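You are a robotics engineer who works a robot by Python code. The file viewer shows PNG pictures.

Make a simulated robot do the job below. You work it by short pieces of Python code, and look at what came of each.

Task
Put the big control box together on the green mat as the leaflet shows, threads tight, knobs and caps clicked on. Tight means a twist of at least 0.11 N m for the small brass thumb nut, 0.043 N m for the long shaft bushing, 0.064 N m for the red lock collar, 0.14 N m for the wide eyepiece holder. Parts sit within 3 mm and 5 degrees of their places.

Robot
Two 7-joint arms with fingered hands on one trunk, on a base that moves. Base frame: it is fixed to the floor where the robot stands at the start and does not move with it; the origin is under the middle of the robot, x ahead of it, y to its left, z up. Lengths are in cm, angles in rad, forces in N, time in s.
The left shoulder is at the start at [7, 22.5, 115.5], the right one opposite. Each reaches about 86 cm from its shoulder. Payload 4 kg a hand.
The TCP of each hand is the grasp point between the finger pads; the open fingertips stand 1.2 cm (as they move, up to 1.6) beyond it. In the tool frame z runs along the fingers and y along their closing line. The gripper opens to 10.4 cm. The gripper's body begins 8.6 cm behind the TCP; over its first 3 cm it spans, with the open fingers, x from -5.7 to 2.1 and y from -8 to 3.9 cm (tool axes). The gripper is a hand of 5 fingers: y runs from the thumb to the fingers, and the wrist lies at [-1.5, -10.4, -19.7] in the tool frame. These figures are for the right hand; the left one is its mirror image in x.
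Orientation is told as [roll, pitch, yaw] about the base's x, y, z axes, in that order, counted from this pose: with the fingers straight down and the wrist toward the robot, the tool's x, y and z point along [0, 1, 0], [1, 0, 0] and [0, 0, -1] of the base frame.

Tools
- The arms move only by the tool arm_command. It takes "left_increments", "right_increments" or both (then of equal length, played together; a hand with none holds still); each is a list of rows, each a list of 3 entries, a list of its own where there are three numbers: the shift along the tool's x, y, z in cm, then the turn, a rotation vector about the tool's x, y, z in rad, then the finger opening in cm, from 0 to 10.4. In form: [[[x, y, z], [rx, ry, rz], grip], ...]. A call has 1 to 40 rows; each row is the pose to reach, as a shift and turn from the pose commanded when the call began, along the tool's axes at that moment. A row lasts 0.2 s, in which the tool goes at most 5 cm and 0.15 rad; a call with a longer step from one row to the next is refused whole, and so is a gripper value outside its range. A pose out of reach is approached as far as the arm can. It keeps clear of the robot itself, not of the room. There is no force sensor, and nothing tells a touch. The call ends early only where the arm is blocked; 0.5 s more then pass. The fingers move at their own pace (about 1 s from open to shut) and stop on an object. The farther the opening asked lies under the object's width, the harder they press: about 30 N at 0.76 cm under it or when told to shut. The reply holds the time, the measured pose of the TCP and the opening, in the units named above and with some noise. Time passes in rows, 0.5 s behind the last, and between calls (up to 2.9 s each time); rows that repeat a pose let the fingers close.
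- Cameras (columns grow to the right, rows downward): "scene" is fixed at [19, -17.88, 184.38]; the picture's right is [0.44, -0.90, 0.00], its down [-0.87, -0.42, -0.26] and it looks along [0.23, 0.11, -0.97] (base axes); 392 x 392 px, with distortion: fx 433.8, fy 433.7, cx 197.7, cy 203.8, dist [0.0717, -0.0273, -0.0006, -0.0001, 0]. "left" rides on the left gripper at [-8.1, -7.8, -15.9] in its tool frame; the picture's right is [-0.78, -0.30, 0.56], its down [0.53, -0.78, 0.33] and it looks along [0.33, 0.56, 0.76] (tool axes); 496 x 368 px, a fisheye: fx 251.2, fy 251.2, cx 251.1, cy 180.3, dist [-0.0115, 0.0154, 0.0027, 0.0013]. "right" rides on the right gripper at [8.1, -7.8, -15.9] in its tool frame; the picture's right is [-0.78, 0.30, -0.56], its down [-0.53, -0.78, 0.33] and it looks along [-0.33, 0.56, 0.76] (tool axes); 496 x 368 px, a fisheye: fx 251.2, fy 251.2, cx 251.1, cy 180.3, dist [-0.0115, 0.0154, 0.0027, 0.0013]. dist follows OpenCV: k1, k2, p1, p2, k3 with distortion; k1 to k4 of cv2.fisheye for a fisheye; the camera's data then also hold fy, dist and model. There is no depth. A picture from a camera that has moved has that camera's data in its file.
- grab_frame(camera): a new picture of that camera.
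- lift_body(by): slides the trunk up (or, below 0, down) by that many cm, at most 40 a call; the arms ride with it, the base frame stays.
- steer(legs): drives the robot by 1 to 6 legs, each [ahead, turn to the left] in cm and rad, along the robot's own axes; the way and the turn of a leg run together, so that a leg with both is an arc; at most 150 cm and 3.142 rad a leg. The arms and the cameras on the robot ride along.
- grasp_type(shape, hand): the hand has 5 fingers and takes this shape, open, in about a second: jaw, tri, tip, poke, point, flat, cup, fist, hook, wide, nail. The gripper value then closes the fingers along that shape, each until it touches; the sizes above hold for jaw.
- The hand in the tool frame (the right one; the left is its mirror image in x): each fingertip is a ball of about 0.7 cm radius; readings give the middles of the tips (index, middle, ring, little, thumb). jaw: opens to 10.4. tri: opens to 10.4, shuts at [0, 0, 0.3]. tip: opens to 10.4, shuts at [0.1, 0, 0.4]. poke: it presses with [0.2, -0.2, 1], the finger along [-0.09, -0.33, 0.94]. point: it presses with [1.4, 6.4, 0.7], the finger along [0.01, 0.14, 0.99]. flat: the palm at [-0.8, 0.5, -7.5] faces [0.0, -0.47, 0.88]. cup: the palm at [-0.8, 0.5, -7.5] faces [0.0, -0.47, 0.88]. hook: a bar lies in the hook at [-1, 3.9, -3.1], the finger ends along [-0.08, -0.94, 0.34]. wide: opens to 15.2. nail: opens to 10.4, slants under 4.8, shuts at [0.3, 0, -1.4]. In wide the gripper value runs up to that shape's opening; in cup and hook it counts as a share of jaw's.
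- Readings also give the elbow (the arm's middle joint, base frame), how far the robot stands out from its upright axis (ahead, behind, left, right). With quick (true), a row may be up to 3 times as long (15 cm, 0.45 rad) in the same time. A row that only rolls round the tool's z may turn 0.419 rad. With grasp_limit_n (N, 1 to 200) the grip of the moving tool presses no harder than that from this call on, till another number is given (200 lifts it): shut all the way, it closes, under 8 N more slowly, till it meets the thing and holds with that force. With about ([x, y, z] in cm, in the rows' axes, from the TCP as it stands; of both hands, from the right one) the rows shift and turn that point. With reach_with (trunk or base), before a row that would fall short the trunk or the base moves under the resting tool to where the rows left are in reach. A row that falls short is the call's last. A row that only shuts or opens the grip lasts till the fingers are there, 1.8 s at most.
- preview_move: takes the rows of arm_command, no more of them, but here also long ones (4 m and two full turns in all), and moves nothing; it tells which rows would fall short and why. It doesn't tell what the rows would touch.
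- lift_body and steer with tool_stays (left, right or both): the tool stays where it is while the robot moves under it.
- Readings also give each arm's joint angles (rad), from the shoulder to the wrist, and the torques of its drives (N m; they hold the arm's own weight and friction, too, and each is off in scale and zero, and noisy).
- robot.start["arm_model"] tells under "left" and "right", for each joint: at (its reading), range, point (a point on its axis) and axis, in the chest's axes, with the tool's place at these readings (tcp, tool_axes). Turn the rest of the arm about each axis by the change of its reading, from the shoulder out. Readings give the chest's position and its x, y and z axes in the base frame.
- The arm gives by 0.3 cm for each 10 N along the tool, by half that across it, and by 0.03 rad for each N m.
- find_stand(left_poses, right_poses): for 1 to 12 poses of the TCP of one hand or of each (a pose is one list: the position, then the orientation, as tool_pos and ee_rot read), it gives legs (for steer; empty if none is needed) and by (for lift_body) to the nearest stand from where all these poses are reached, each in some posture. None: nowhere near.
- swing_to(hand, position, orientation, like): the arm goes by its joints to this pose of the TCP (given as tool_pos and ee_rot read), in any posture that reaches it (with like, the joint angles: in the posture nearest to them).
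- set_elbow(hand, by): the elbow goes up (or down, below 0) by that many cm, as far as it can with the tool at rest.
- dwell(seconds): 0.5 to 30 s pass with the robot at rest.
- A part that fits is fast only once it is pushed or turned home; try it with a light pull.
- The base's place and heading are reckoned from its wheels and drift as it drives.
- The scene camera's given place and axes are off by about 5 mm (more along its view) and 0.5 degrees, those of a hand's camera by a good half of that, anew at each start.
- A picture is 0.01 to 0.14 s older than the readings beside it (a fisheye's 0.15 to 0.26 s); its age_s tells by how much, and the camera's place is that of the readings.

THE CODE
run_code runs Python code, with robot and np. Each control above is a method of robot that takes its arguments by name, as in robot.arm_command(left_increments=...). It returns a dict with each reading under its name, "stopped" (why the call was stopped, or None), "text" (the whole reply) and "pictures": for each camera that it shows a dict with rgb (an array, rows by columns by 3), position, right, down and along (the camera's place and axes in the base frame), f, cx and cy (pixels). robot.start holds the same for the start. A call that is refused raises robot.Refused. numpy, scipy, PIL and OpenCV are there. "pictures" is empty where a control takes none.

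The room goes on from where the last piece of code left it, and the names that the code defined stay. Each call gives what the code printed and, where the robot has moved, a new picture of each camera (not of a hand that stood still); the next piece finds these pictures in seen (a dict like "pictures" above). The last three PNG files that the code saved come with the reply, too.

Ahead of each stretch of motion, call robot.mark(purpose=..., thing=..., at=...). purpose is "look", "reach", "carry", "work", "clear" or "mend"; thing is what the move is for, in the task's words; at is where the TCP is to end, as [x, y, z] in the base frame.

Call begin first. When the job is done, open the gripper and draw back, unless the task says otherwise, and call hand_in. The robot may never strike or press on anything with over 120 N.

Request:
begin()

```text
The code runs in /workdir/runs/start0.
time_s: 0.0
left_tool_pos: [61.01, 3.72, 118.03]
left_ee_rot: [0.001, -0.001, -0.001]
left_finger_gap: 10.36
left_shape: jaw
left_fingertips: [[-0.67, 5.92, 0.26], [1.12, 5.96, 0.35], [2.81, 6.02, -0.03], [4.26, 5.72, -1.89], [-0.01, -5.82, 0.28]]
left_joint angles: [1.569, 0.131, -0.796, 1.381, 0.742, -1.96, 0.812]
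left_joint torques: [17.06, -1.13, 4.25, 2.03, -0.66, 0.55, 0.09]
left_elbow: [40.08, 25.52, 116.69]
right_tool_pos: [42.32, -30.35, 120.43]
right_ee_rot: [0.002, 0.002, 0.0]
right_finger_gap: 10.37
right_shape: jaw
right_fingertips: [[0.56, 5.79, 0.31], [-1.07, 5.91, 0.4], [-2.79, 5.89, 0.01], [-4.25, 5.71, -1.86], [0.04, -5.98, 0.22]]
right_joint angles: [0.126, 2.192, 0.405, 2.065, 1.974, -1.162, 0.695]
right_joint torques: [6.12, 8.61, 5.62, -3.8, -0.46, 0.63, 0.0]
right_elbow: [6.16, -48.73, 135.4]
trunk travel left (down, up): [-65.0, 29.0]
robot x, y, heading: [-0.11, -0.06, 0.002]
stands out: [68.6, 27.0, 33.0, 57.0]
chest position: [0.04, -0.08, 115.53]
chest axes: [[1.0, 0.0, -0.0002], [0.0, 1.0, 0.0001], [0.0002, -0.0001, 1.0]]
at 0 s; pictures: scene, right, left
```

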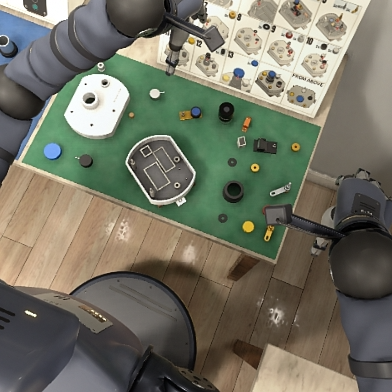

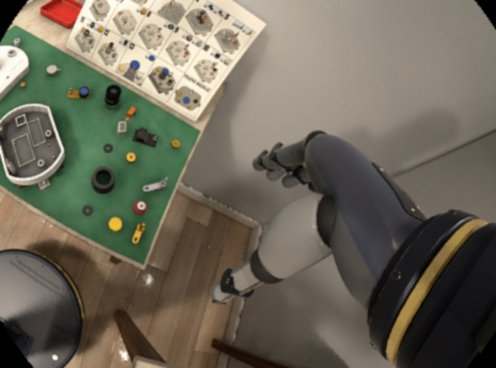

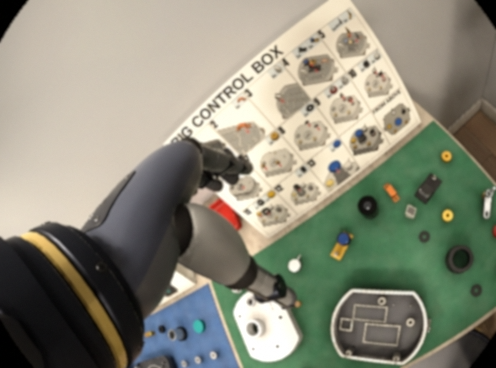

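```python
import numpy as np, cv2, os
from PIL import Image
print(robot.start.keys())
for k,v in robot.start['pictures'].items():
    print(k,{a:(b if a!='rgb' else b.shape) for a,b in v.items()})
print(robot.start['arm_model'])
print([m for m in dir(robot) if not m.startswith('_')])
def up(img,box=None,s=3,name='a.png'):
    if box is not None:
        x0,y0,x1,y1=box
        img=img[y0:y1,x0:x1]
    im=cv2.resize(np.ascontiguousarray(img),None,fx=s,fy=s,interpolation=cv2.INTER_CUBIC)
    Image.fromarray(im).save(name)
P=robot.start['pictures']
up(P['scene']['rgb'],None,3,'s.png')
up(P['left']['rgb'],(130,0,496,368),3,'l.png')
up(P['right']['rgb'],(0,0,300,300),4,'r.png')
print(os.listdir('.'))
```

```text
dict_keys(['stopped', 'text', 'time_s', 'left_tool_pos', 'left_ee_rot', 'left_finger_gap', 'left_shape', 'left_fingertips', 'left_joint angles', 'left_joint torques', 'left_elbow', 'right_tool_pos', 'right_ee_rot', 'right_finger_gap', 'right_shape', 'right_fingertips', 'right_joint angles', 'right_joint torques', 'right_elbow', 'trunk travel left (down, up)', 'robot x, y, heading', 'stands out', 'chest position', 'chest axes', 'pictures', 'arm_model'])
scene {'position': array([ 19.  , -17.88, 184.38]), 'right': array([ 0.4352, -0.9004,  0.    ]), 'down': array([-0.8695, -0.4202, -0.2596]), 'along': array([ 0.2338,  0.113 , -0.9657]), 'f': 433.8, 'cx': 197.7, 'cy': 203.8, 'fy': 433.7, 'dist': array([ 0.0717, -0.0273, -0.0006, -0.0001,  0.    ]), 'model': 'radial', 'age_s': 0.085, 'rgb': (392, 392, 3)}
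right {'position': array([ 34.73, -22.42, 136.31]), 'right': array([ 0.2952, -0.7766,  0.5566]), 'down': array([-0.7777, -0.5337, -0.3321]), 'along': array([ 0.555 , -0.3348, -0.7615]), 'f': 251.2, 'cx': 251.1, 'cy': 180.3, 'fy': 251.2, 'dist': array([-0.0115,  0.0154,  0.0027,  0.0013]), 'model': 'fisheye', 'age_s': 0.227, 'rgb': (368, 496, 3)}
left {'position': array([ 53.19,  -4.62, 134.01]), 'right': array([-0.2956, -0.7761, -0.5571]), 'down': array([-0.7774,  0.5343, -0.3319]), 'along': array([ 0.5553,  0.335 , -0.7613]), 'f': 251.2, 'cx': 251.1, 'cy': 180.3, 'fy': 251.2, 'dist': array([-0.0115,  0.0154,  0.0027,  0.0013]), 'model': 'fisheye', 'age_s': 0.175, 'rgb': (368, 496, 3)}
{'left': {'at': [1.5687, 0.13177, -0.79535, 1.38108, 0.74176, -1.9607, 0.81105], 'range': [[-1.15192, 2.96706], [-0.40143, 2.56563], [-2.56563, 2.56563], [0.03491, 2.51327], [-2.86234, 2.86234], [-2.00713, 2.00713], [-3.00197, 3.00197]], 'point': [[6.98, 15.51, 0.01], [6.98, 22.51, 0.01], [16.79, 23.81, -0.01], [39.88, 25.43, 1.34], [44.58, 19.31, 7.89], [50.48, 5.18, 22.37], [53.79, 5.18, 17.98]], 'axis': [[0.0, -1.0, 0.0001], [0.0019, 0.0001, 1.0], [-0.9913, -0.1313, 0.0019], [0.0906, -0.6941, -0.7142], [-0.2803, 0.6704, -0.687], [-0.5789, -0.689, -0.4361], [-0.6017, 0.0, 0.7987]], 'slides': [False, False, False, False, False, False, False], 'tcp': [60.93, 3.67, 2.65], 'tool_axes': [[-0.0002, 1.0, -0.0002], [1.0, 0.0002, -0.0001], [-0.0001, -0.0002, -1.0]]}, 'right': {'at': [0.12497, 2.19161, 0.40561, 2.06507, 1.97309, -1.16291, 0.69516], 'range': [[-1.15192, 2.96706], [-0.40143, 2.56563], [-2.56563, 2.56563], [0.03491, 2.51327], [-2.86234, 2.86234], [-2.00713, 2.00713], [-3.00197, 3.00197]], 'point': [[6.98, -15.49, 0.01], [6.98, -22.49, 0.01], [6.26, -30.54, 5.72], [6.33, -48.87, 19.92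], [14.98, -44.25, 22.42], [31.88, -31.86, 24.69], [35.19, -31.86, 20.29]], 'axis': [[0.0, -1.0, 0.0001], [-0.9922, 0.0, -0.1249], [-0.0726, -0.8134, 0.5772], [-0.4849, 0.5345, 0.6922], [0.8017, 0.588, 0.1075], [0.5115, -0.7679, 0.3856], [0.602, 0.0, -0.7985]], 'slides': [False, False, False, False, False, False, False], 'tcp': [42.33, -30.36, 4.96], 'tool_axes': [[0.0, 1.0, -0.0001], [1.0, 0.0, 0.0002], [0.0002, -0.0001, -1.0]]}}
['Refused', 'start']
['now.json', '.link', 'r.png', '.new', '.mark', 's.png', '.shown', 'l.png', 'printed.txt', 'pics']
at 0 s; pictures: s.png, l.png, r.png
```

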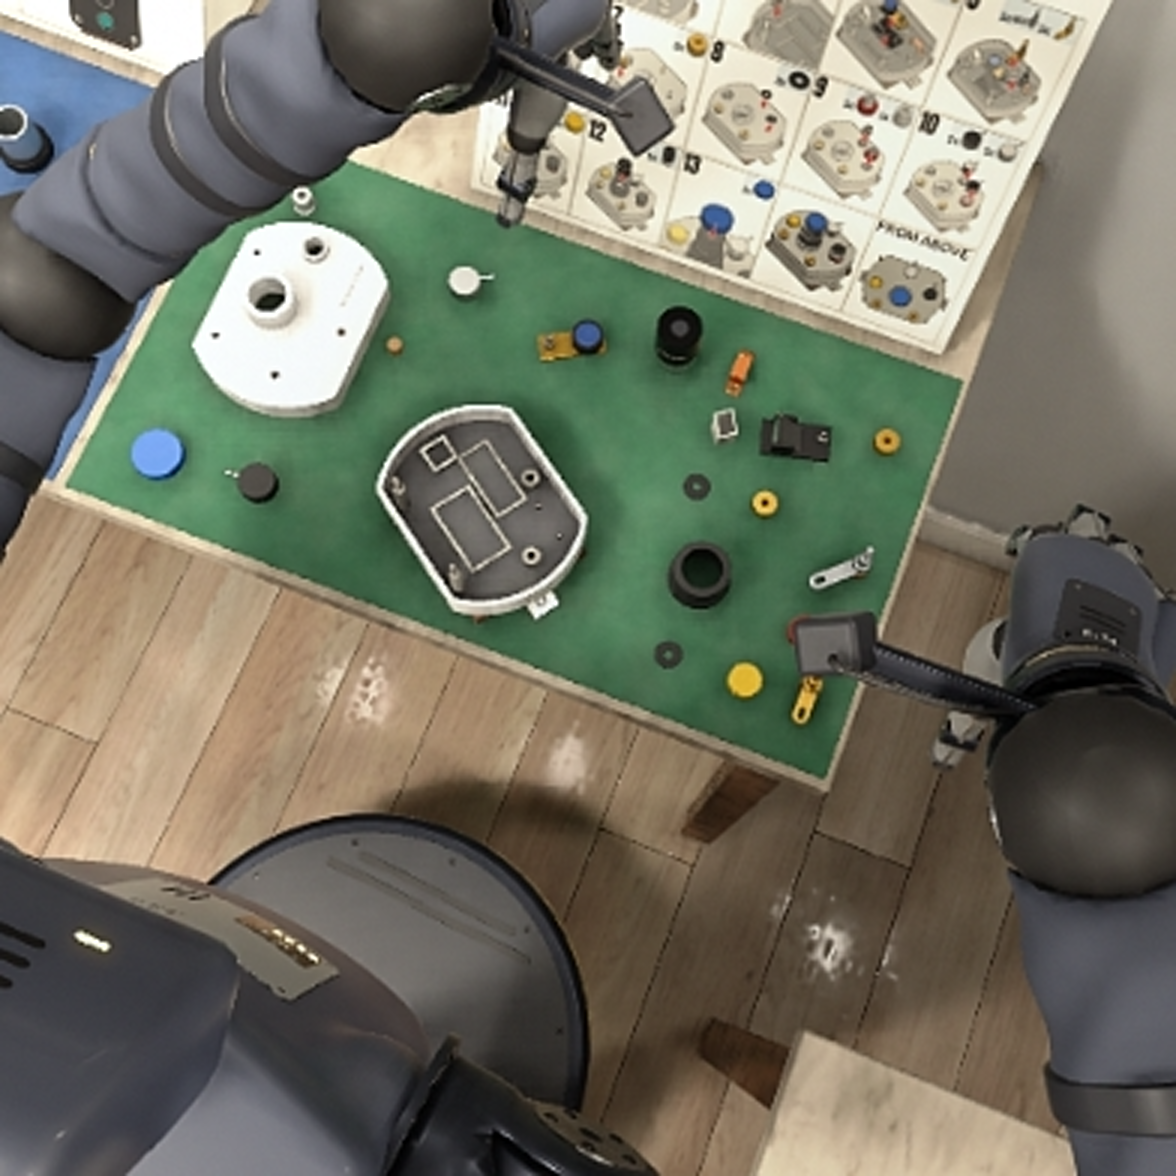

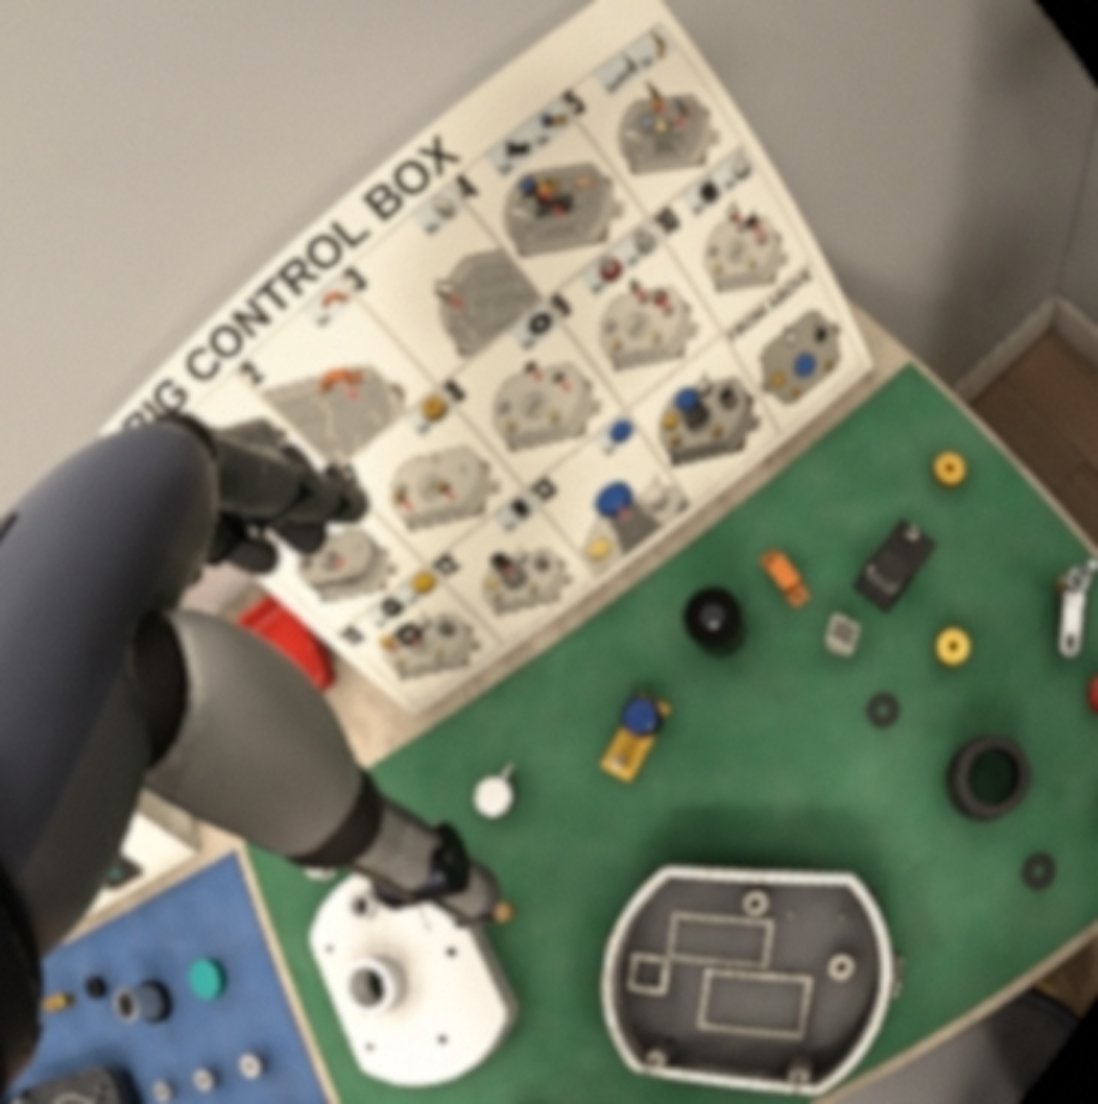

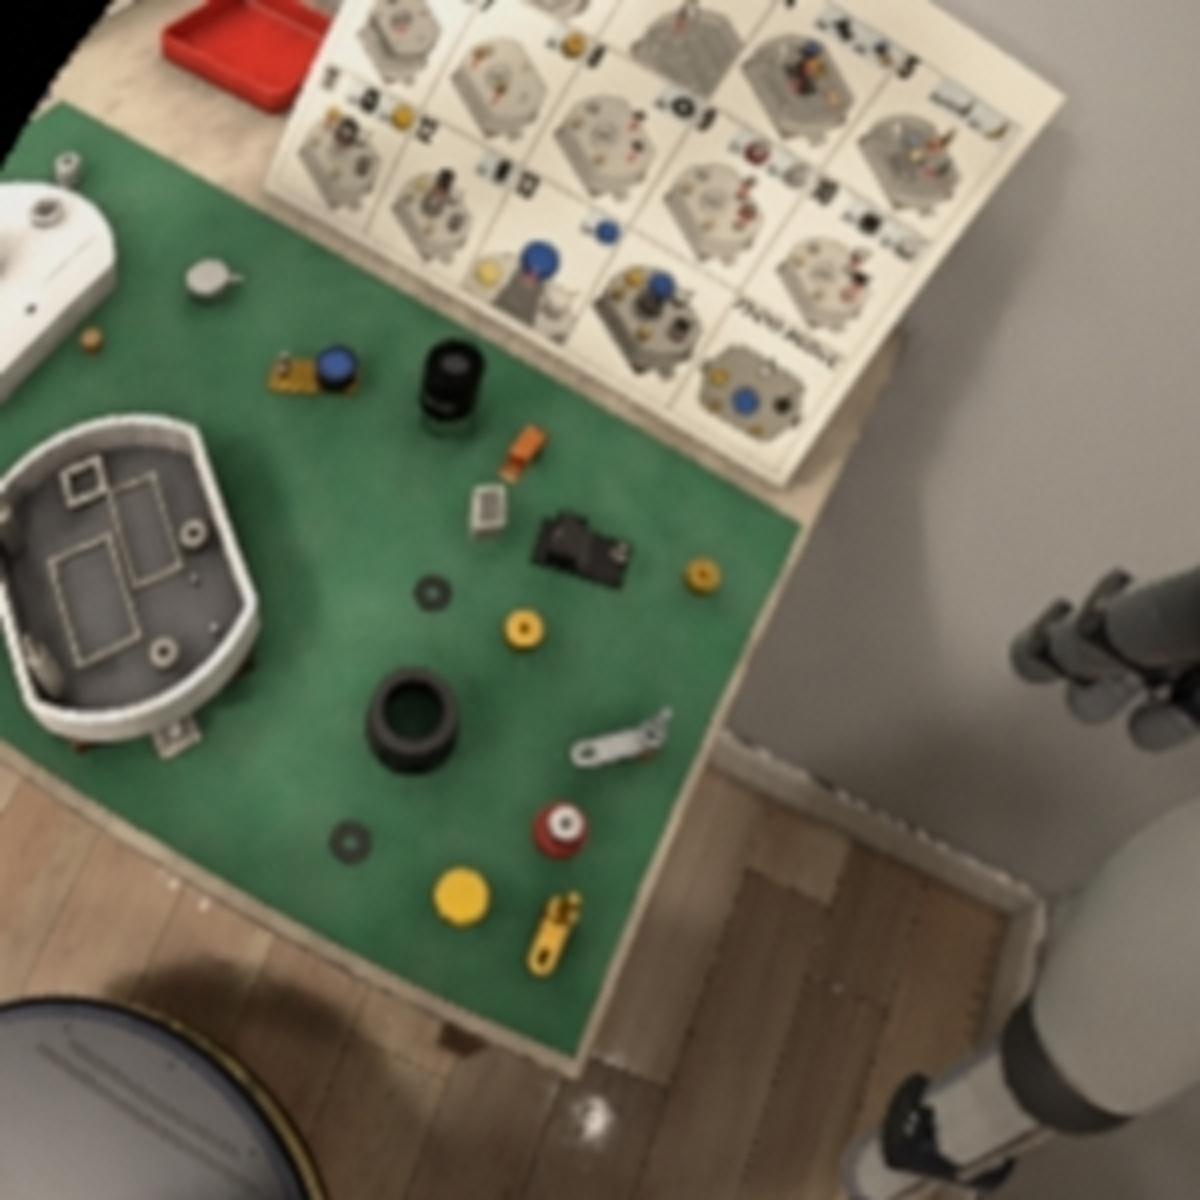

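```python
from scipy.spatial.transform import Rotation as Rot
def camR(c): return np.array([c['right'],c['down'],c['along']]).T
def camK(c): return np.array([[c['f'],0,c['cx']],[0,c.get('fy',c['f']),c['cy']],[0,0,1.]])
def proj(c,X):
    X=np.asarray(X,float); sh=X.shape[:-1]
    p=(X.reshape(-1,3)-c['position'])@camR(c)
    d=c['dist']
    if c['model']=='fisheye':
        r=np.hypot(p[:,0],p[:,1])+1e-12; th=np.arctan2(r,p[:,2])
        td=th*(1+d[0]*th**2+d[1]*th**4+d[2]*th**6+d[3]*th**8)
        x=p[:,0]/r*td; y=p[:,1]/r*td
    else:
        a=p[:,0]/p[:,2]; b=p[:,1]/p[:,2]; r2=a*a+b*b
        k=1+d[0]*r2+d[1]*r2**2+d[4]*r2**3
        x=a*k+2*d[2]*a*b+d[3]*(r2+2*a*a); y=b*k+d[2]*(r2+2*b*b)+2*d[3]*a*b
    return np.stack([c['f']*x+c['cx'],c['fy']*y+c['cy']],-1).reshape(sh+(2,))
def ray(c,uv):
    uv=np.asarray(uv,float); sh=uv.shape[:-1]; uv=uv.reshape(-1,2)
    d=c['dist']
    if c['model']=='fisheye':
        x=(uv[:,0]-c['cx'])/c['f']; y=(uv[:,1]-c['cy'])/c['fy']; td=np.hypot(x,y)+1e-12; th=td.copy()
        for i in range(12): th=td/(1+d[0]*th**2+d[1]*th**4+d[2]*th**6+d[3]*th**8)
        v=np.stack([x/td*np.sin(th),y/td*np.sin(th),np.cos(th)],-1)
    else:
        q=cv2.undistortPoints(uv.reshape(-1,1,2),camK(c),np.array(d)).reshape(-1,2)
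        v=np.c_[q,np.ones(len(q))]; v/=np.linalg.norm(v,axis=1,keepdims=True)
    return (v@camR(c).T).reshape(sh+(3,))
def onz(c,uv,z):
    v=ray(c,uv); t=(z-c['position'][2])/v[...,2]
    return c['position']+v*t[...,None]
def tri(obs):
    A=np.zeros((3,3)); b=np.zeros(3)
    for c,uv in obs:
        v=ray(c,uv); M=np.eye(3)-np.outer(v,v); A+=M; b+=M@c['position']
    X=np.linalg.solve(A,b)
    return X,[np.round(proj(c,X)-uv,1) for c,uv in obs]
np.set_printoptions(precision=2,suppress=True,linewidth=150)
S,L,R=P['scene'],P['left'],P['right']
s=lambda x,y:((x+.5)/3-.5,(y+.5)/3-.5)
l=lambda x,y:((x+.5)/3-.5+130,(y+.5)/3-.5)
r=lambda x,y:((x+.5)/4-.5,(y+.5)/4-.5)
for n,a,b,c in [('washer1',(696,487),(883,710),(433,593)),('washer2',(668,655),(1038,871),(350,842)),('matcorner',(963,380),(912,363),(801,524)),
  ('leafBR',(941,353),(874,372),(783,487)),('leafBL',(472,187),(413,714),(264,190)),('nut',(887,441),(949,468),(703,575)),('nut2',(765,503),(953,646),(524,628)),('eyep',(680,327),(712,614),(454,362))]:
    print(n,tri([(S,s(*a)),(L,l(*b)),(R,r(*c))]))
print(tri([(L,l(650,-8)),(R,r(1066,98))]))
```

```text
washer1 (array([ 56.43, -10.34,  86.28]), [array([ 5.6, -0.8]), array([-1.9,  2.3]), array([-3.8,  0.4])])
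washer2 (array([ 43.01, -14.16,  85.9 ]), [array([ 5.8, -0.8]), array([-2.6,  2.3]), array([-3.9,  1. ])])
matcorner (array([ 73.12, -25.48,  88.07]), [array([ 3.9, -1.3]), array([1. , 1.4]), array([-3. , -0.7])])
leafBR (array([ 74.49, -23.08,  88.05]), [array([ 4. , -0.9]), array([ 0.8, -0.1]), array([-4. , -0.5])])
leafBL (array([73.9 , 19.54, 83.51]), [array([ 3.3, -0.6]), array([-2.4,  0.2]), array([-2.2,  1.6])])
nut (array([ 65.67, -22.22,  88.53]), [array([ 4.9, -1.6]), array([0.6, 2.4]), array([-3.5, -0.4])])
nut2 (array([ 56.98, -15.81,  88.01]), [array([ 5.4, -1.3]), array([-1. ,  2.6]), array([-3.8,  0.3])])
eyep (array([65.95, -3.99, 91.41]), [array([ 5.1, -0.7]), array([-2. ,  2.6]), array([-3. ,  0.2])])
(array([ 89.41, -22.37, 112.19]), [array([-1.2, -4.4]), array([-3. ,  1.6])])
at 0 s; pictures: none, as the robot has not moved
```

```python
import pickle
LOG=[]
def avg(cam,n=8):
    fs=[]
    for i in range(n):
        o=robot.grab_frame(camera=cam)
        fs.append(o['pictures'][cam])
    c=dict(fs[-1]); c['rgbf']=np.mean([f['rgb'].astype(np.float32) for f in fs],0)
    c['rgb']=np.clip(c['rgbf']+.5,0,255).astype(np.uint8)
    for k in ['position','right','down','along']: c[k]=np.mean([f[k] for f in fs],0)
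    c['cam']=cam; c['posstd']=np.std([f['position'] for f in fs],0); c['o']={k:v for k,v in o.items() if k!='pictures'}
    return c
o=robot.grab_frame(camera='right'); print(o.keys(), o['text'])
S0=avg('scene',12); R0=avg('right',12); L0=avg('left',12)
print(S0['position'],R0['position'],R0['posstd'],L0['position'],L0['posstd'])
def plane_view(c,O,U,V,w,h,ppc,name=None,interp=cv2.INTER_CUBIC):
    O,U,V=map(np.array,(O,U,V))
    uu,vv=np.meshgrid(np.arange(int(w*ppc))/ppc,np.arange(int(h*ppc))/ppc)
    X=O+uu[...,None]*U+vv[...,None]*V
    m=proj(c,X).astype(np.float32)
    im=cv2.remap(c.get('rgbf',c['rgb']),m[...,0],m[...,1],interp)
    im=np.clip(im,0,255).astype(np.uint8)
    if name: Image.fromarray(im).save(name)
    return im
up(S0['rgb'],(10,0,392,280),4,'s.png')
V=np.array([74.5-89.4,0,87-112.2]); V/=np.linalg.norm(V)
plane_view(L0,[90,22,113],[0,-1,0],V,48,34,30,'l.png')
plane_view(R0,[90,22,113],[0,-1,0],V,48,34,30,'r.png');
```

```text
dict_keys(['stopped', 'text', 'taken', 'pictures']) taken
[ 19.   -17.88 184.38] [ 34.73 -22.42 136.31] [0. 0. 0.] [ 53.19  -4.62 134.01] [0. 0. 0.]
at 0 s; pictures: s.png, l.png, r.png
```

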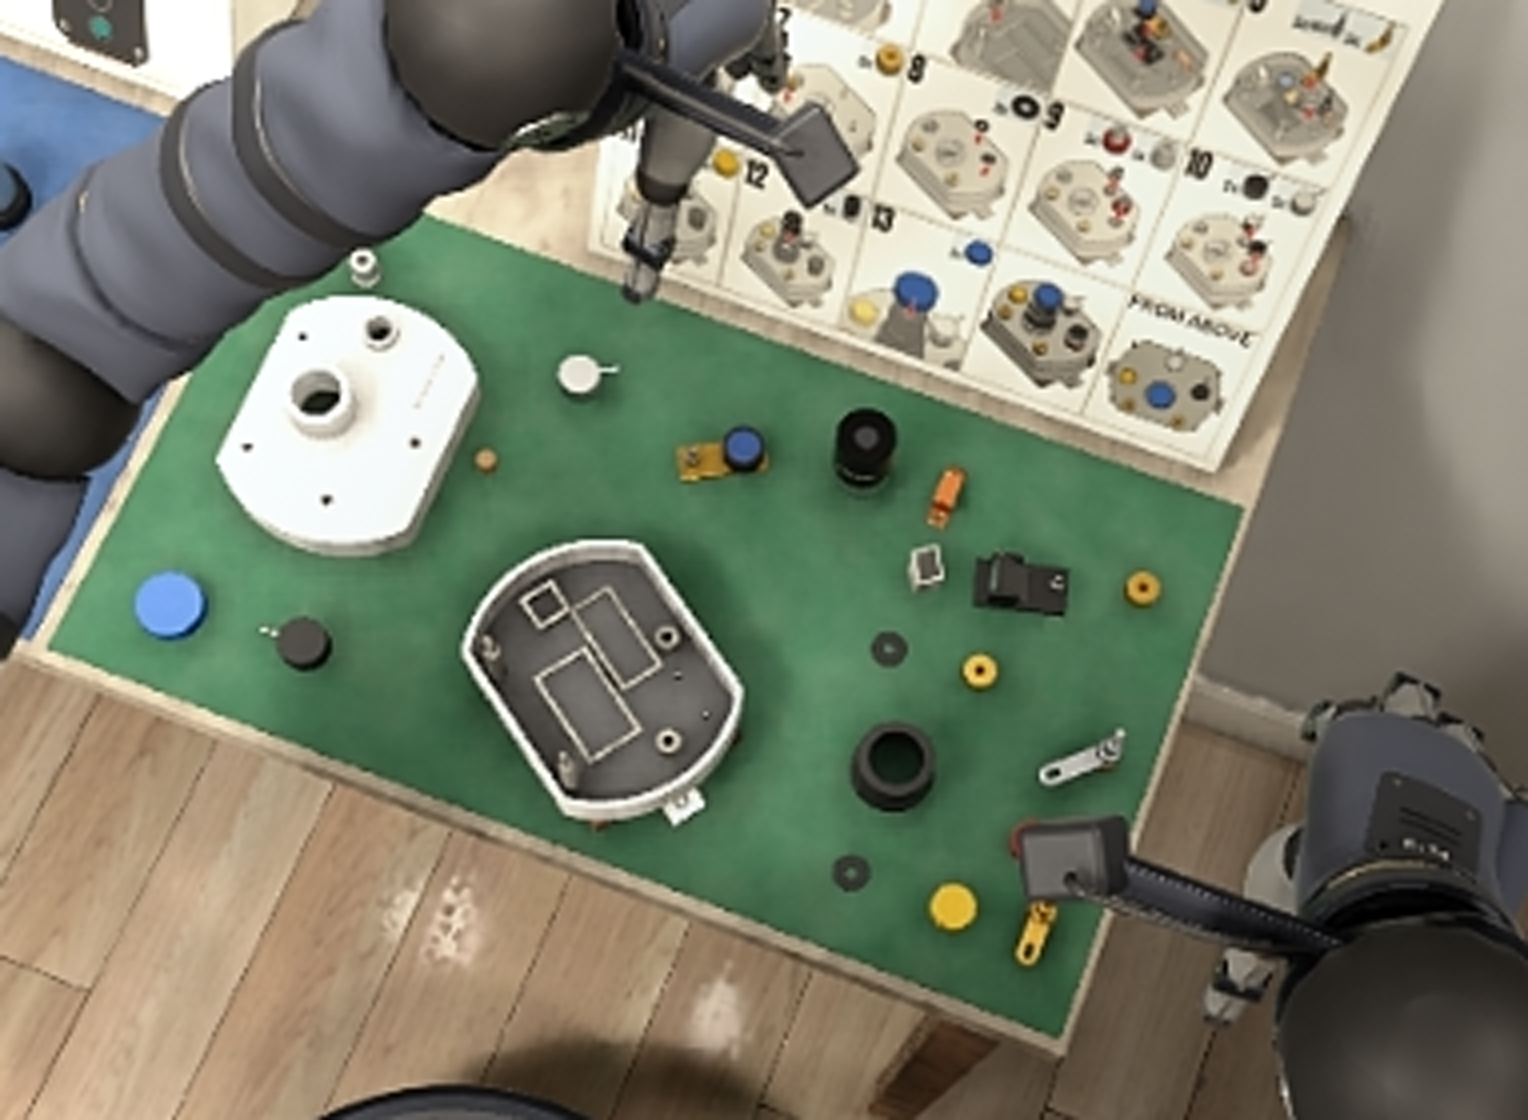

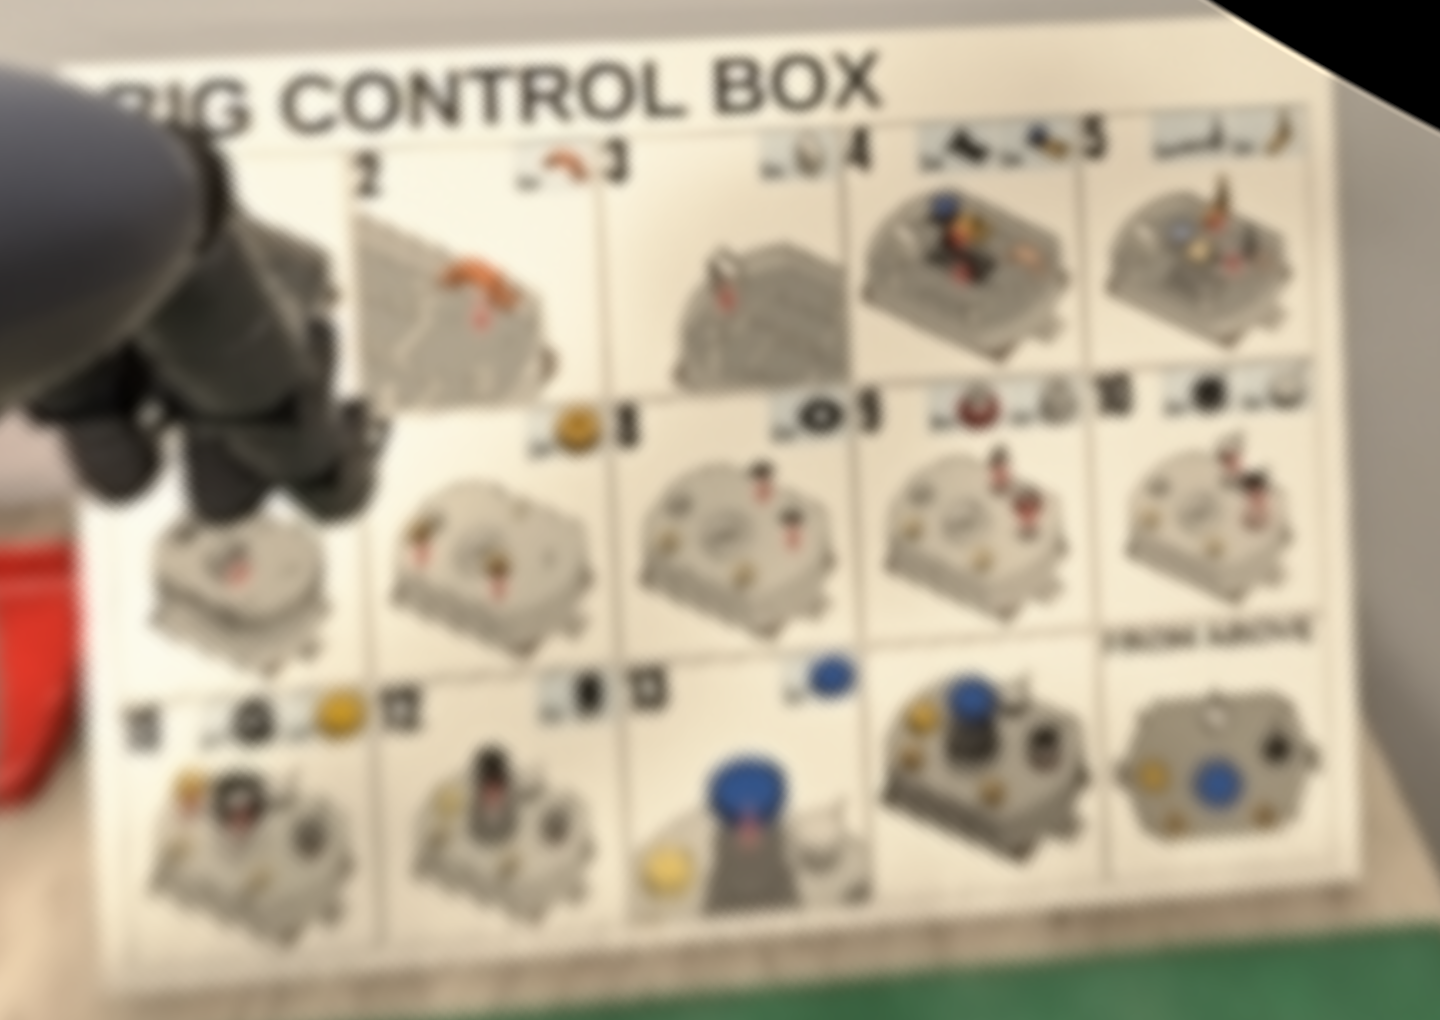

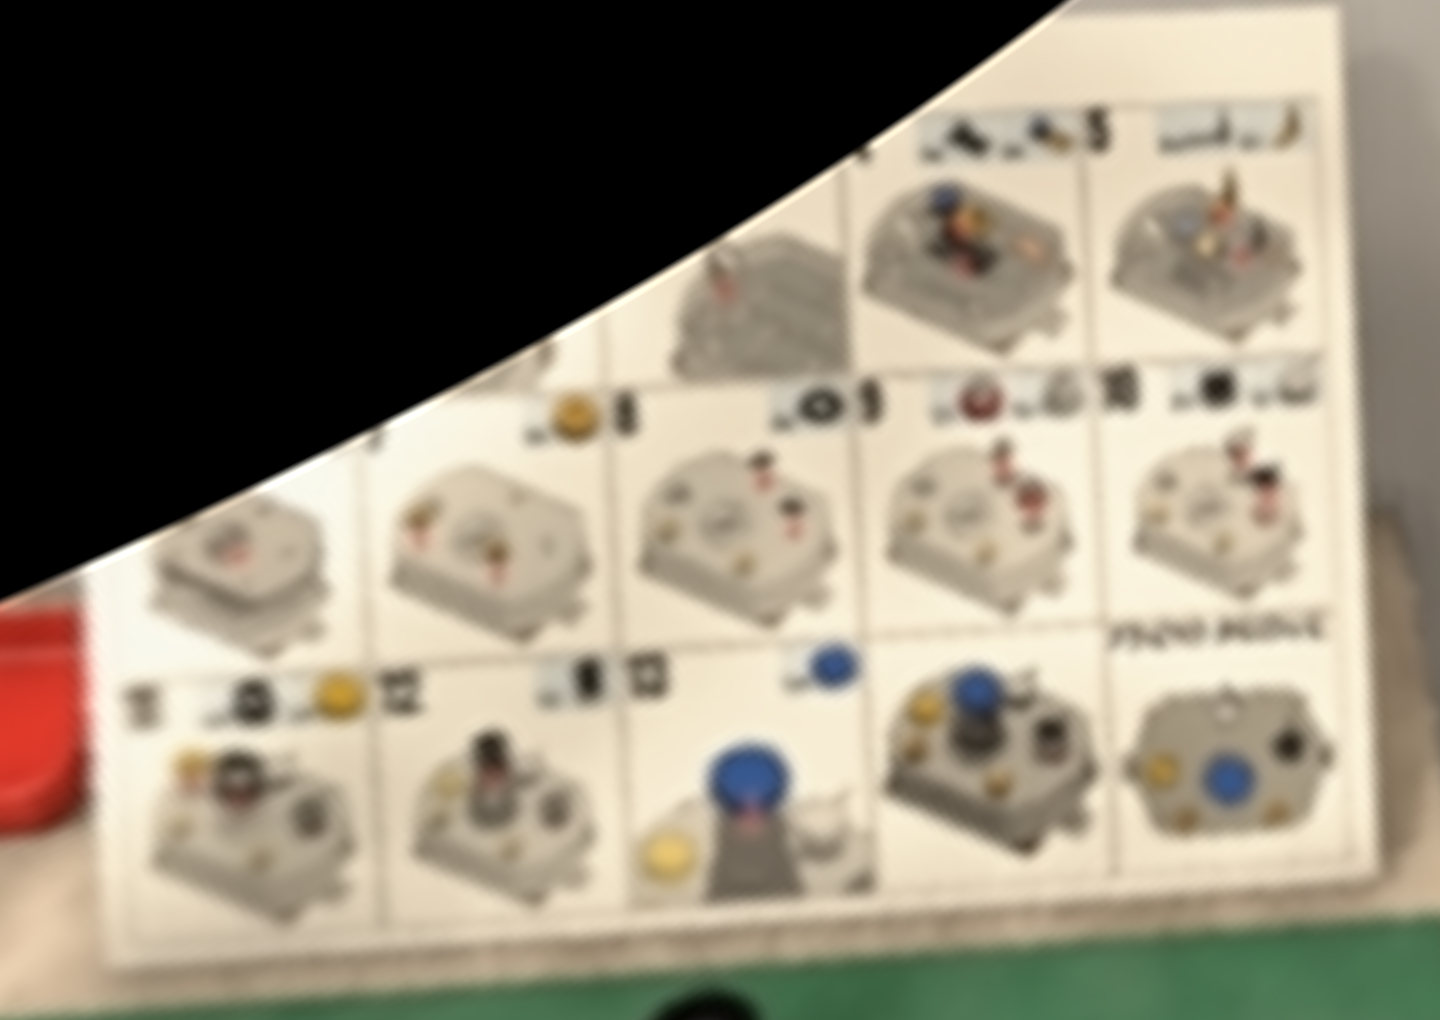

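```python
from scipy.optimize import least_squares
AM=robot.start['arm_model']
RZ0=np.array([[0,1,0],[1,0,0],[0,0,-1.]]).T
def rpy2R(e): return Rot.from_euler('xyz',e).as_matrix()@RZ0
def R2rpy(Rm): return Rot.from_matrix(Rm@RZ0.T).as_euler('xyz')
def rv(v): return Rot.from_rotvec(v).as_matrix()
def rodr(a,t):
    K=np.array([[0,-a[2],a[1]],[a[2],0,-a[0]],[-a[1],a[0],0]]); return np.eye(3)+np.sin(t)*K+(1-np.cos(t))*K@K
for h in AM:
    AM[h]['ax']=np.array(AM[h]['axis'])/np.linalg.norm(AM[h]['axis'],axis=1,keepdims=True); AM[h]['pt']=np.array(AM[h]['point'])
    AM[h]['TA']=Rot.from_matrix(np.array(AM[h]['tool_axes']).T).as_matrix()
CHEST=np.array([0,0,115.5])
def fk(h,q,chest=None,full=False):
    m=AM[h]; Rm=np.eye(3); t=np.zeros(3); pts=[]; axs=[]
    ch=CHEST if chest is None else np.array(chest)
    for i in range(7):
        pts.append(Rm@m['pt'][i]+t+ch); axs.append(Rm@m['ax'][i])
        Ri=rodr(m['ax'][i],q[i]-m['at'][i]); ti=m['pt'][i]-Ri@m['pt'][i]
        t=Rm@ti+t; Rm=Rm@Ri
    p=Rm@np.array(m['tcp'])+t+ch; Rt=Rm@m['TA']
    return (p,Rt,np.array(pts),np.array(axs)) if full else (p,Rt)
def ik(h,p,Rt,q0,chest=None,it=60,center=0.05):
    rg=np.array(AM[h]['range']); q=np.array(q0,float); mid=rg.mean(1); half=(rg[:,1]-rg[:,0])/2
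    for k in range(it):
        pp,RR,pts,axs=fk(h,q,chest,True)
        e=np.r_[(p-pp)/30,Rot.from_matrix(Rt@RR.T).as_rotvec()]
        J=np.vstack([np.cross(axs,pp-pts).T/30,axs.T])
        Jp=J.T@np.linalg.inv(J@J.T+1e-3*np.eye(6))
        u=(q-mid)/half; g=-center*u**7*4
        dq=Jp@e+((np.eye(7)-np.linalg.pinv(J)@J)@g if k<it-8 else 0)
        n=np.abs(dq).max()
        if n>0.3: dq*=0.3/n
        q=np.clip(q+dq,rg[:,0]+.01,rg[:,1]-.01)
    pp,RR=fk(h,q,chest)
    return q,np.linalg.norm(p-pp),np.linalg.norm(Rot.from_matrix(Rt@RR.T).as_rotvec())
st=robot.start
for h in ['left','right']:
    print(fk(h,st[h+'_joint angles'],st['chest position'],True)[0], st[h+'_tool_pos'])
CAMT={'right':(np.array([8.1,-7.8,-15.9]),np.array([[-0.78,0.30,-0.56],[-0.53,-0.78,0.33],[-0.33,0.56,0.76]]).T),
      'left':(np.array([-8.1,-7.8,-15.9]),np.array([[-0.78,-0.30,0.56],[0.53,-0.78,0.33],[0.33,0.56,0.76]]).T)}
for h in ['left','right']:
    Rt=rpy2R(st[h+'_ee_rot']); c=P[h]
    print(h,Rt.T@(c['position']-np.array(st[h+'_tool_pos'])),np.round(Rt.T@camR(c),4).tolist())
# reach map: fingers down, yaw range at several spots
for ch in [115.5,125,135]:
  for spot in [(48,3,89),(66,-9,87),(42,-25,87),(53,28,89),(63,32,88),(40,33,87)]:
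    ok=[]
    for sgn in (1,-1):
        q=np.array(st['right_joint angles']); last=None
        for y in np.arange(0.4,0.4+sgn*3.5,sgn*0.2):
            q,e1,e2=ik('right',np.array(spot),rpy2R([0,0,y]),q,[0,0,ch],it=30)
            if e1<.1 and e2<.01: last=y
            elif last is not None: break
        ok.append(None if last is None else round(last,1))
    print(ch,spot,ok)
```

```text
[ 60.96   3.53 118.18] [61.01, 3.72, 118.03]
[ 42.37 -30.43 120.52] [42.32, -30.35, 120.43]
left [ -8.33  -7.8  -16.  ] [[-0.777, 0.5332, 0.3348], [-0.2954, -0.7783, 0.5542], [0.556, 0.3317, 0.7622]]
right [  7.96  -7.62 -15.85] [[-0.7755, -0.5344, -0.3363], [0.2941, -0.777, 0.5565], [-0.5587, 0.3326, 0.7597]]
115.5 (48, 3, 89) [None, None]
115.5 (66, -9, 87) [None, None]
115.5 (42, -25, 87) [np.float64(3.0), np.float64(-1.2)]
115.5 (53, 28, 89) [None, None]
115.5 (63, 32, 88) [None, None]
115.5 (40, 33, 87) [None, None]
125 (48, 3, 89) [None, None]
125 (66, -9, 87) [None, None]
125 (42, -25, 87) [np.float64(1.0), None]
125 (53, 28, 89) [None, None]
125 (63, 32, 88) [None, None]
125 (40, 33, 87) [None, None]
135 (48, 3, 89) [None, None]
135 (66, -9, 87) [None, None]
135 (42, -25, 87) [None, None]
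135 (53, 28, 89) [None, None]
135 (63, 32, 88) [None, None]
135 (40, 33, 87) [None, None]
at 0 s; pictures: none, as the robot has not moved
```

```python
rng=np.random.default_rng(0)
def iks(h,p,Rt,chest=None,n=12):
    rg=np.array(AM[h]['range']); out=[]
    for i in range(n):
        q0=rg[:,0]+(rg[:,1]-rg[:,0])*(0.15+0.7*rng.random(7))
        q,e1,e2=ik(h,np.array(p,float),Rt,q0,chest,it=50)
        if e1<.1 and e2<.01: out.append(q)
    return out
pp,RR,pts,axs=fk('right',st['right_joint angles'],None,True)
print(np.linalg.norm(np.diff(pts,axis=0),axis=1))
for ch in [105,115.5]:
  for spot in [(48,3,89),(66,-9,87),(53,28,89)]:
    print(ch,spot,[(round(float(y),1),len(iks('right',spot,rpy2R([0,0,y]),[0,0,ch],n=4))) for y in np.arange(-1.5,3.1,0.5)])
for spot in [(48,3,89),(66,-9,87),(53,28,89)]:
  for y in [0,0.8]:
    print(spot,y,robot.find_stand(right_poses=[list(spot)+[0,0,y]])['text'])
```

```text
[ 7.    9.9  23.19 10.12 21.08  5.51]
105 (48, 3, 89) [(-1.5, 0), (-1.0, 1), (-0.5, 0), (0.0, 1), (0.5, 4), (1.0, 3), (1.5, 2), (2.0, 2), (2.5, 0), (3.0, 1)]
105 (66, -9, 87) [(-1.5, 1), (-1.0, 3), (-0.5, 3), (0.0, 3), (0.5, 1), (1.0, 2), (1.5, 1), (2.0, 0), (2.5, 0), (3.0, 0)]
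105 (53, 28, 89) [(-1.5, 0), (-1.0, 0), (-0.5, 0), (0.0, 0), (0.5, 3), (1.0, 2), (1.5, 2), (2.0, 0), (2.5, 0), (3.0, 0)]
115.5 (48, 3, 89) [(-1.5, 0), (-1.0, 2), (-0.5, 1), (0.0, 2), (0.5, 2), (1.0, 1), (1.5, 2), (2.0, 2), (2.5, 0), (3.0, 3)]
115.5 (66, -9, 87) [(-1.5, 1), (-1.0, 1), (-0.5, 3), (0.0, 3), (0.5, 3), (1.0, 1), (1.5, 2), (2.0, 0), (2.5, 0), (3.0, 0)]
115.5 (53, 28, 89) [(-1.5, 0), (-1.0, 0), (-0.5, 0), (0.0, 0), (0.5, 0), (1.0, 3), (1.5, 0), (2.0, 0), (2.5, 0), (3.0, 0)]
(48, 3, 89) 0 legs: []
by: 0.0
(48, 3, 89) 0.8 legs: []
by: 0.0
(66, -9, 87) 0 legs: []
by: 0.0
(66, -9, 87) 0.8 legs: [[7.5, 0.0]]
by: 0.0
(53, 28, 89) 0 legs: [[0.0, 0.785], [10.61, 0.0], [0.0, -0.785]]
by: 0.0
(53, 28, 89) 0.8 legs: [[0.0, 0.785], [10.61, 0.0], [0.0, -0.785]]
by: 0.0
at 0 s; pictures: scene
```

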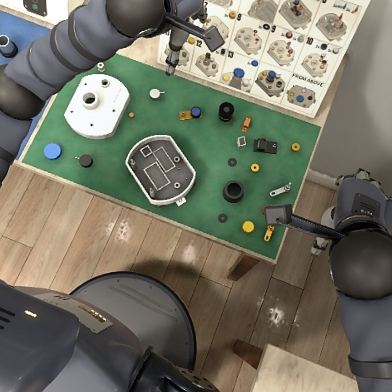

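```python
def yawrange(h,spot,q,y0,ch,tilt=(0,0)):
    ok=[]
    for sgn in (-1,1):
        qq=q.copy(); last=y0
        for y in np.arange(y0,y0+sgn*4,sgn*0.15):
            qq,e1,e2=ik(h,np.array(spot,float),rpy2R([tilt[0],tilt[1],y]),qq,[0,0,ch],it=16)
            if e1<.1 and e2<.01: last=y
            else: break
        ok.append(round(float(last),2))
    return ok
for ch in [105,115.5,122]:
  for q in iks('right',(48,3,89),rpy2R([0,0,.6]),[0,0,ch],n=8):
    print(ch,q,'elbow',fk('right',q,[0,0,ch],True)[2][3],yawrange('right',(48,3,89),q,.6,ch))
def rows_to(h,p0,R0_,wps):
    return [[list(map(float,R0_.T@(np.array(p)-p0))),list(map(float,Rot.from_matrix(R0_.T@Rm).as_rotvec())),float(g)] for p,Rm,g in wps]
p0=np.array(st['right_tool_pos']); R_=rpy2R(st['right_ee_rot'])
for tgt,y in [((48,3,89),.6),((66,-9,87),0.),((66,-9,87),.8),((42,-25,87),0)]:
    o=robot.preview_move(right_increments=rows_to('right',p0,R_,[(tgt,rpy2R([0,0,y]),5)])); print(tgt,y,{k:v for k,v in o.items() if k!='pictures'})
```

```text
105 [ 1.31  0.38 -1.17  1.99  0.96 -1.53  0.86] elbow [ 37.45 -33.07  97.78] [-1.8, 3.45]
105 [ 1.37  0.4  -1.23  1.99  0.99 -1.48  0.89] elbow [ 37.58 -33.63  99.35] [-1.8, 3.45]
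105 [ 1.37  0.4  -1.23  1.99  0.99 -1.48  0.89] elbow [ 37.58 -33.63  99.35] [-1.8, 3.45]
105 [ 1.11  0.28 -0.95  1.99  0.82 -1.71  0.71] elbow [ 36.38 -29.93  91.86] [-1.8, 3.45]
105 [ 1.82  0.44 -1.72  1.99  1.19 -1.09  1.1 ] elbow [ 36.77 -34.79 112.35] [-1.8, 3.45]
105 [ 1.69  0.45 -1.58  1.99 -2.    1.2  -2.09] elbow [ 37.33 -35.07 108.7 ] [-3.3, 1.2]
115.5 [ 1.73  0.38 -1.97  1.98  0.91 -0.92  1.3 ] elbow [ 38.   -33.05 119.85] [-1.65, 4.2]
115.5 [ 1.59  0.43 -1.81  1.98 -2.26  1.03 -1.95] elbow [ 37.84 -34.34 115.61] [-3.3, 1.2]
115.5 [ 1.15  0.43 -1.33  1.98  0.74 -1.34  0.88] elbow [ 35.35 -34.34 103.37] [-1.65, 4.2]
115.5 [ 1.08  0.41 -1.26  1.98  0.71 -1.39  0.83] elbow [ 34.66 -33.81 101.41] [-1.65, 4.2]
122 [ 0.41  0.04 -0.66  1.91  0.22 -1.55  0.17] elbow [ 21.5  -22.7   92.31] [-0.75, 4.05]
122 [ 0.87  0.39 -1.21  1.91  0.55 -1.32  0.73] elbow [ 31.41 -33.27 102.52] [-1.65, 4.05]
122 [ 0.61  0.25 -0.91  1.91  0.4  -1.46  0.46] elbow [ 26.6  -29.1   96.24] [-0.3, 4.05]
122 [ 0.39  0.02 -0.63  1.91  0.2  -1.56  0.14] elbow [ 20.96 -21.91  92.06] [-0.75, 4.05]
122 [ 0.73  0.33 -1.05  1.91 -2.67  1.4  -2.54] elbow [ 29.04 -31.48  99.09] [-3.3, 1.2]
122 [ 0.43  0.08 -0.69  1.91  0.25 -1.54  0.21] elbow [ 22.22 -23.73  92.7 ] [-0.75, 4.05]
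122 [ 0.43  0.08 -0.69  1.91  0.24 -1.54  0.21] elbow [ 22.2  -23.69  92.69] [-0.75, 4.05]
(48, 3, 89) 0.6 {'stopped': None, 'text': 'right hand would fall short: row 1 (row 1: joint 1, 2 at its end (1 is at the shoulder); short by 9.9 cm and 0.122 rad; another posture of the arm reaches the last pose; with reach_with the robot looks for a place from which the rows are in reach)\nright fingertips at the last pose, as now bent (base frame): [[52.5, 6.7, 88.7], [53.6, 5.3, 88.6], [54.5, 3.9, 89.0], [55.2, 2.6, 90.9], [43.2, -0.4, 88.8]]', 'right hand would fall short': 'row 1 (row 1: joint 1, 2 at its end (1 is at the shoulder); short by 9.9 cm and 0.122 rad; another posture of the arm reaches the last pose; with reach_with the robot looks for a place from which the rows are in reach)', 'right fingertips at the last pose, as now bent (base frame)': [[52.5, 6.7, 88.7], [53.6, 5.3, 88.6], [54.5, 3.9, 89.0], [55.2, 2.6, 90.9], [43.2, -0.4, 88.8]]}
(66, -9, 87) 0.0 {'stopped': None, 'text': 'right hand would fall short: row 1 (row 1: joint 1, 2 at its end (1 is at the shoulder); short by 10.7 cm and 0.0 rad; another posture of the arm reaches the last pose; with reach_with the robot looks for a place from which the rows are in reach)\nright fingertips at the last pose, as now bent (base frame): [[71.9, -8.5, 86.7], [72.0, -10.2, 86.6], [72.0, -11.9, 87.0], [71.8, -13.4, 88.9], [60.2, -9.1, 86.8]]', 'right hand would fall short': 'row 1 (row 1: joint 1, 2 at its end (1 is at the shoulder); short by 10.7 cm and 0.0 rad; another posture of the arm reaches the last pose; with reach_with the robot looks for a place from which the rows are in reach)', 'right fingertips at the last pose, as now bent (base frame)': [[71.9, -8.5, 86.7], [72.0, -10.2, 86.6], [72.0, -11.9, 87.0], [71.8,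 -13.4, 88.9], [60.2, -9.1, 86.8]]}
(66, -9, 87) 0.8 {'stopped': None, 'text': 'right hand would fall short: row 1 (row 1: joint 1, 2 at its end (1 is at the shoulder); short by 8.2 cm and 0.14 rad; another posture of the arm reaches the last pose; with reach_with the robot looks for a place from which the rows are in reach)\nright fingertips at the last pose, as now bent (base frame): [[69.7, -4.5, 86.7], [71.0, -5.6, 86.6], [72.2, -6.8, 87.0], [73.1, -8.0, 88.9], [62.0, -13.3, 86.8]]', 'right hand would fall short': 'row 1 (row 1: joint 1, 2 at its end (1 is at the shoulder); short by 8.2 cm and 0.14 rad; another posture of the arm reaches the last pose; with reach_with the robot looks for a place from which the rows are in reach)', 'right fingertips at the last pose, as now bent (base frame)': [[69.7, -4.5, 86.7], [71.0, -5.6, 86.6], [72.2, -6.8, 87.0], [73.1, -8.0, 88.9], [62.0, -13.3, 86.8]]}
(42, -25, 87) 0 {'stopped': None, 'text': 'every row is in reach\nright fingertips at the last pose, as now bent (base frame): [[47.9, -24.5, 86.7], [48.0, -26.2, 86.6], [48.0, -27.9, 87.0], [47.8, -29.4, 88.9], [36.2, -25.1, 86.8]]', 'every row is in reach': '', 'right fingertips at the last pose, as now bent (base frame)': [[47.9, -24.5, 86.7], [48.0, -26.2, 86.6], [48.0, -27.9, 87.0], [47.8, -29.4, 88.9], [36.2, -25.1, 86.8]]}
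at 0 s; pictures: scene
```

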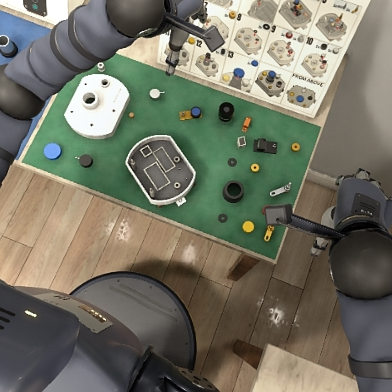

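```python
RC={h:rpy2R(st[h+'_ee_rot']).T@camR(P[h]) for h in ['left','right']}
for h in RC: RC[h]=Rot.from_matrix(RC[h]).as_matrix()
def mkcam(h,p,Rt):
    c={k:P[h][k] for k in ['f','fy','cx','cy','dist','model']}
    c['position']=np.array(p)+Rt@CAMT[h][0]; M=Rt@RC[h]; c['right'],c['down'],c['along']=M.T
    return c
LB=np.array([74.,0,86]); LV=np.array([.51,0,.86]); LN=np.array([-.86,0,.51])
def cell(i,j): return LB+LV*(21.5-8.6*i)+np.array([0,14.5-8.2*j,0])
hp=np.array([[x,y,z] for x in (-5.8,2.4) for y in (-6.8,7.4) for z in (-12.9,1.1)])
def score(p,e,cells):
    Rt=rpy2R(e); c=mkcam('right',p,Rt); H=p+hp@Rt.T
    if ((H-LB)@LN).min()<3.5 or H[:,2].min()<96 or (c['position']-LB)@LN<8: return -1
    sc=[]
    for i,j in cells:
        X=cell(i,j); Q=np.array([X+a*3.8*LV+np.array([0,b*3.8,0]) for a in(-1,1) for b in(-1,1)])
        uv=proj(c,Q)
        if (uv[:,0].min()<8 or uv[:,1].min()<4 or uv[:,1].max()>364 or np.hypot(*(uv-[251,180]).T).max()>265): return -1
        if any((u>250 and v>125) or (u>205 and v>255) for u,v in uv) or uv[:,0].max()>480: return -1
        J=np.array([proj(c,X+LV*.5)-proj(c,X-LV*.5),proj(c,X+[0,.5,0])-proj(c,X-[0,.5,0])])
        sc.append(np.sqrt(abs(np.linalg.det(J))))
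    return min(sc)
def search(cells,n=6000):
    best=(-1,None,None); X=np.mean([cell(*c) for c in cells],0)
    for k in range(n):
        if best[0]<0 or k<n/3:
            e=np.array([rng.uniform(-.4,.4),rng.uniform(-.8,0.1),rng.uniform(-.4,.8)]); p=X+LN*rng.uniform(5,16)+rng.normal(0,8,3)
        else:
            e=np.clip(best[2]+rng.normal(0,.05,3),[-.4,-.8,-.4],[.4,.1,.8]); p=best[1]+rng.normal(0,1,3)
        s_=score(p,e,cells)
        if s_>best[0]: best=(s_,p,e)
    return best
for cells in [[(0,3),(0,4),(1,3),(1,4)],[(0,0),(0,1),(0,2)],[(2,3),(2,4),(1,3),(1,4)],[(0,3),(0,4)],[(0,0),(0,1)]]:
    b=search(cells,3000); print(cells,b,iks('right',b[1],rpy2R(b[2]),n=4)[:2])
```

```text
[(0, 3), (0, 4), (1, 3), (1, 4)] (np.float64(10.266894633838895), array([ 73.6 , -24.67, 102.12]), array([ 0.03, -0.5 , -0.4 ])) [array([ 1.79,  0.64, -1.94,  1.54, -2.58,  1.16, -1.48]), array([ 0.95,  0.39, -0.59,  1.54, -0.05, -1.38,  0.84])]
[(0, 0), (0, 1), (0, 2)] (np.float64(9.761251810069952), array([ 77.63,  -5.43, 106.94]), array([-0.05, -0.65, -0.06])) [array([ 0.98, -0.14, -0.39,  1.3 ,  2.77,  1.11, -2.63]), array([ 1.02, -0.04, -0.54,  1.3 , -0.28, -1.15,  0.63])]
[(2, 3), (2, 4), (1, 3), (1, 4)] (np.float64(10.302276197786854), array([ 76.87, -19.44, 102.93]), array([-0.36, -0.79,  0.43])) [array([ 0.7 ,  0.06, -0.05,  1.52,  0.22, -0.75, -0.34]), array([ 0.7 ,  0.02, -0.  ,  1.52,  0.22, -0.76, -0.41])]
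[(0, 3), (0, 4)] (np.float64(11.000814153025201), array([ 80.54, -24.76, 109.  ]), array([ 0.3, -0.8, -0.4])) [array([ 0.93,  0.3 , -0.36,  1.38, -0.12, -0.85,  0.77]), array([ 0.92,  0.26, -0.32,  1.38, -0.13, -0.85,  0.72])]
[(0, 0), (0, 1)] (np.float64(10.907869516403387), array([ 74.43,  -1.2 , 105.52]), array([-0.11, -0.36, -0.4 ])) [array([ 1.21, -0.38, -0.37,  0.87,  2.54,  1.51, -2.37]), array([ 1.31, -0.24, -0.72,  0.87, -0.24, -1.58,  0.94])]
at 0 s; pictures: none, as the robot has not moved
```

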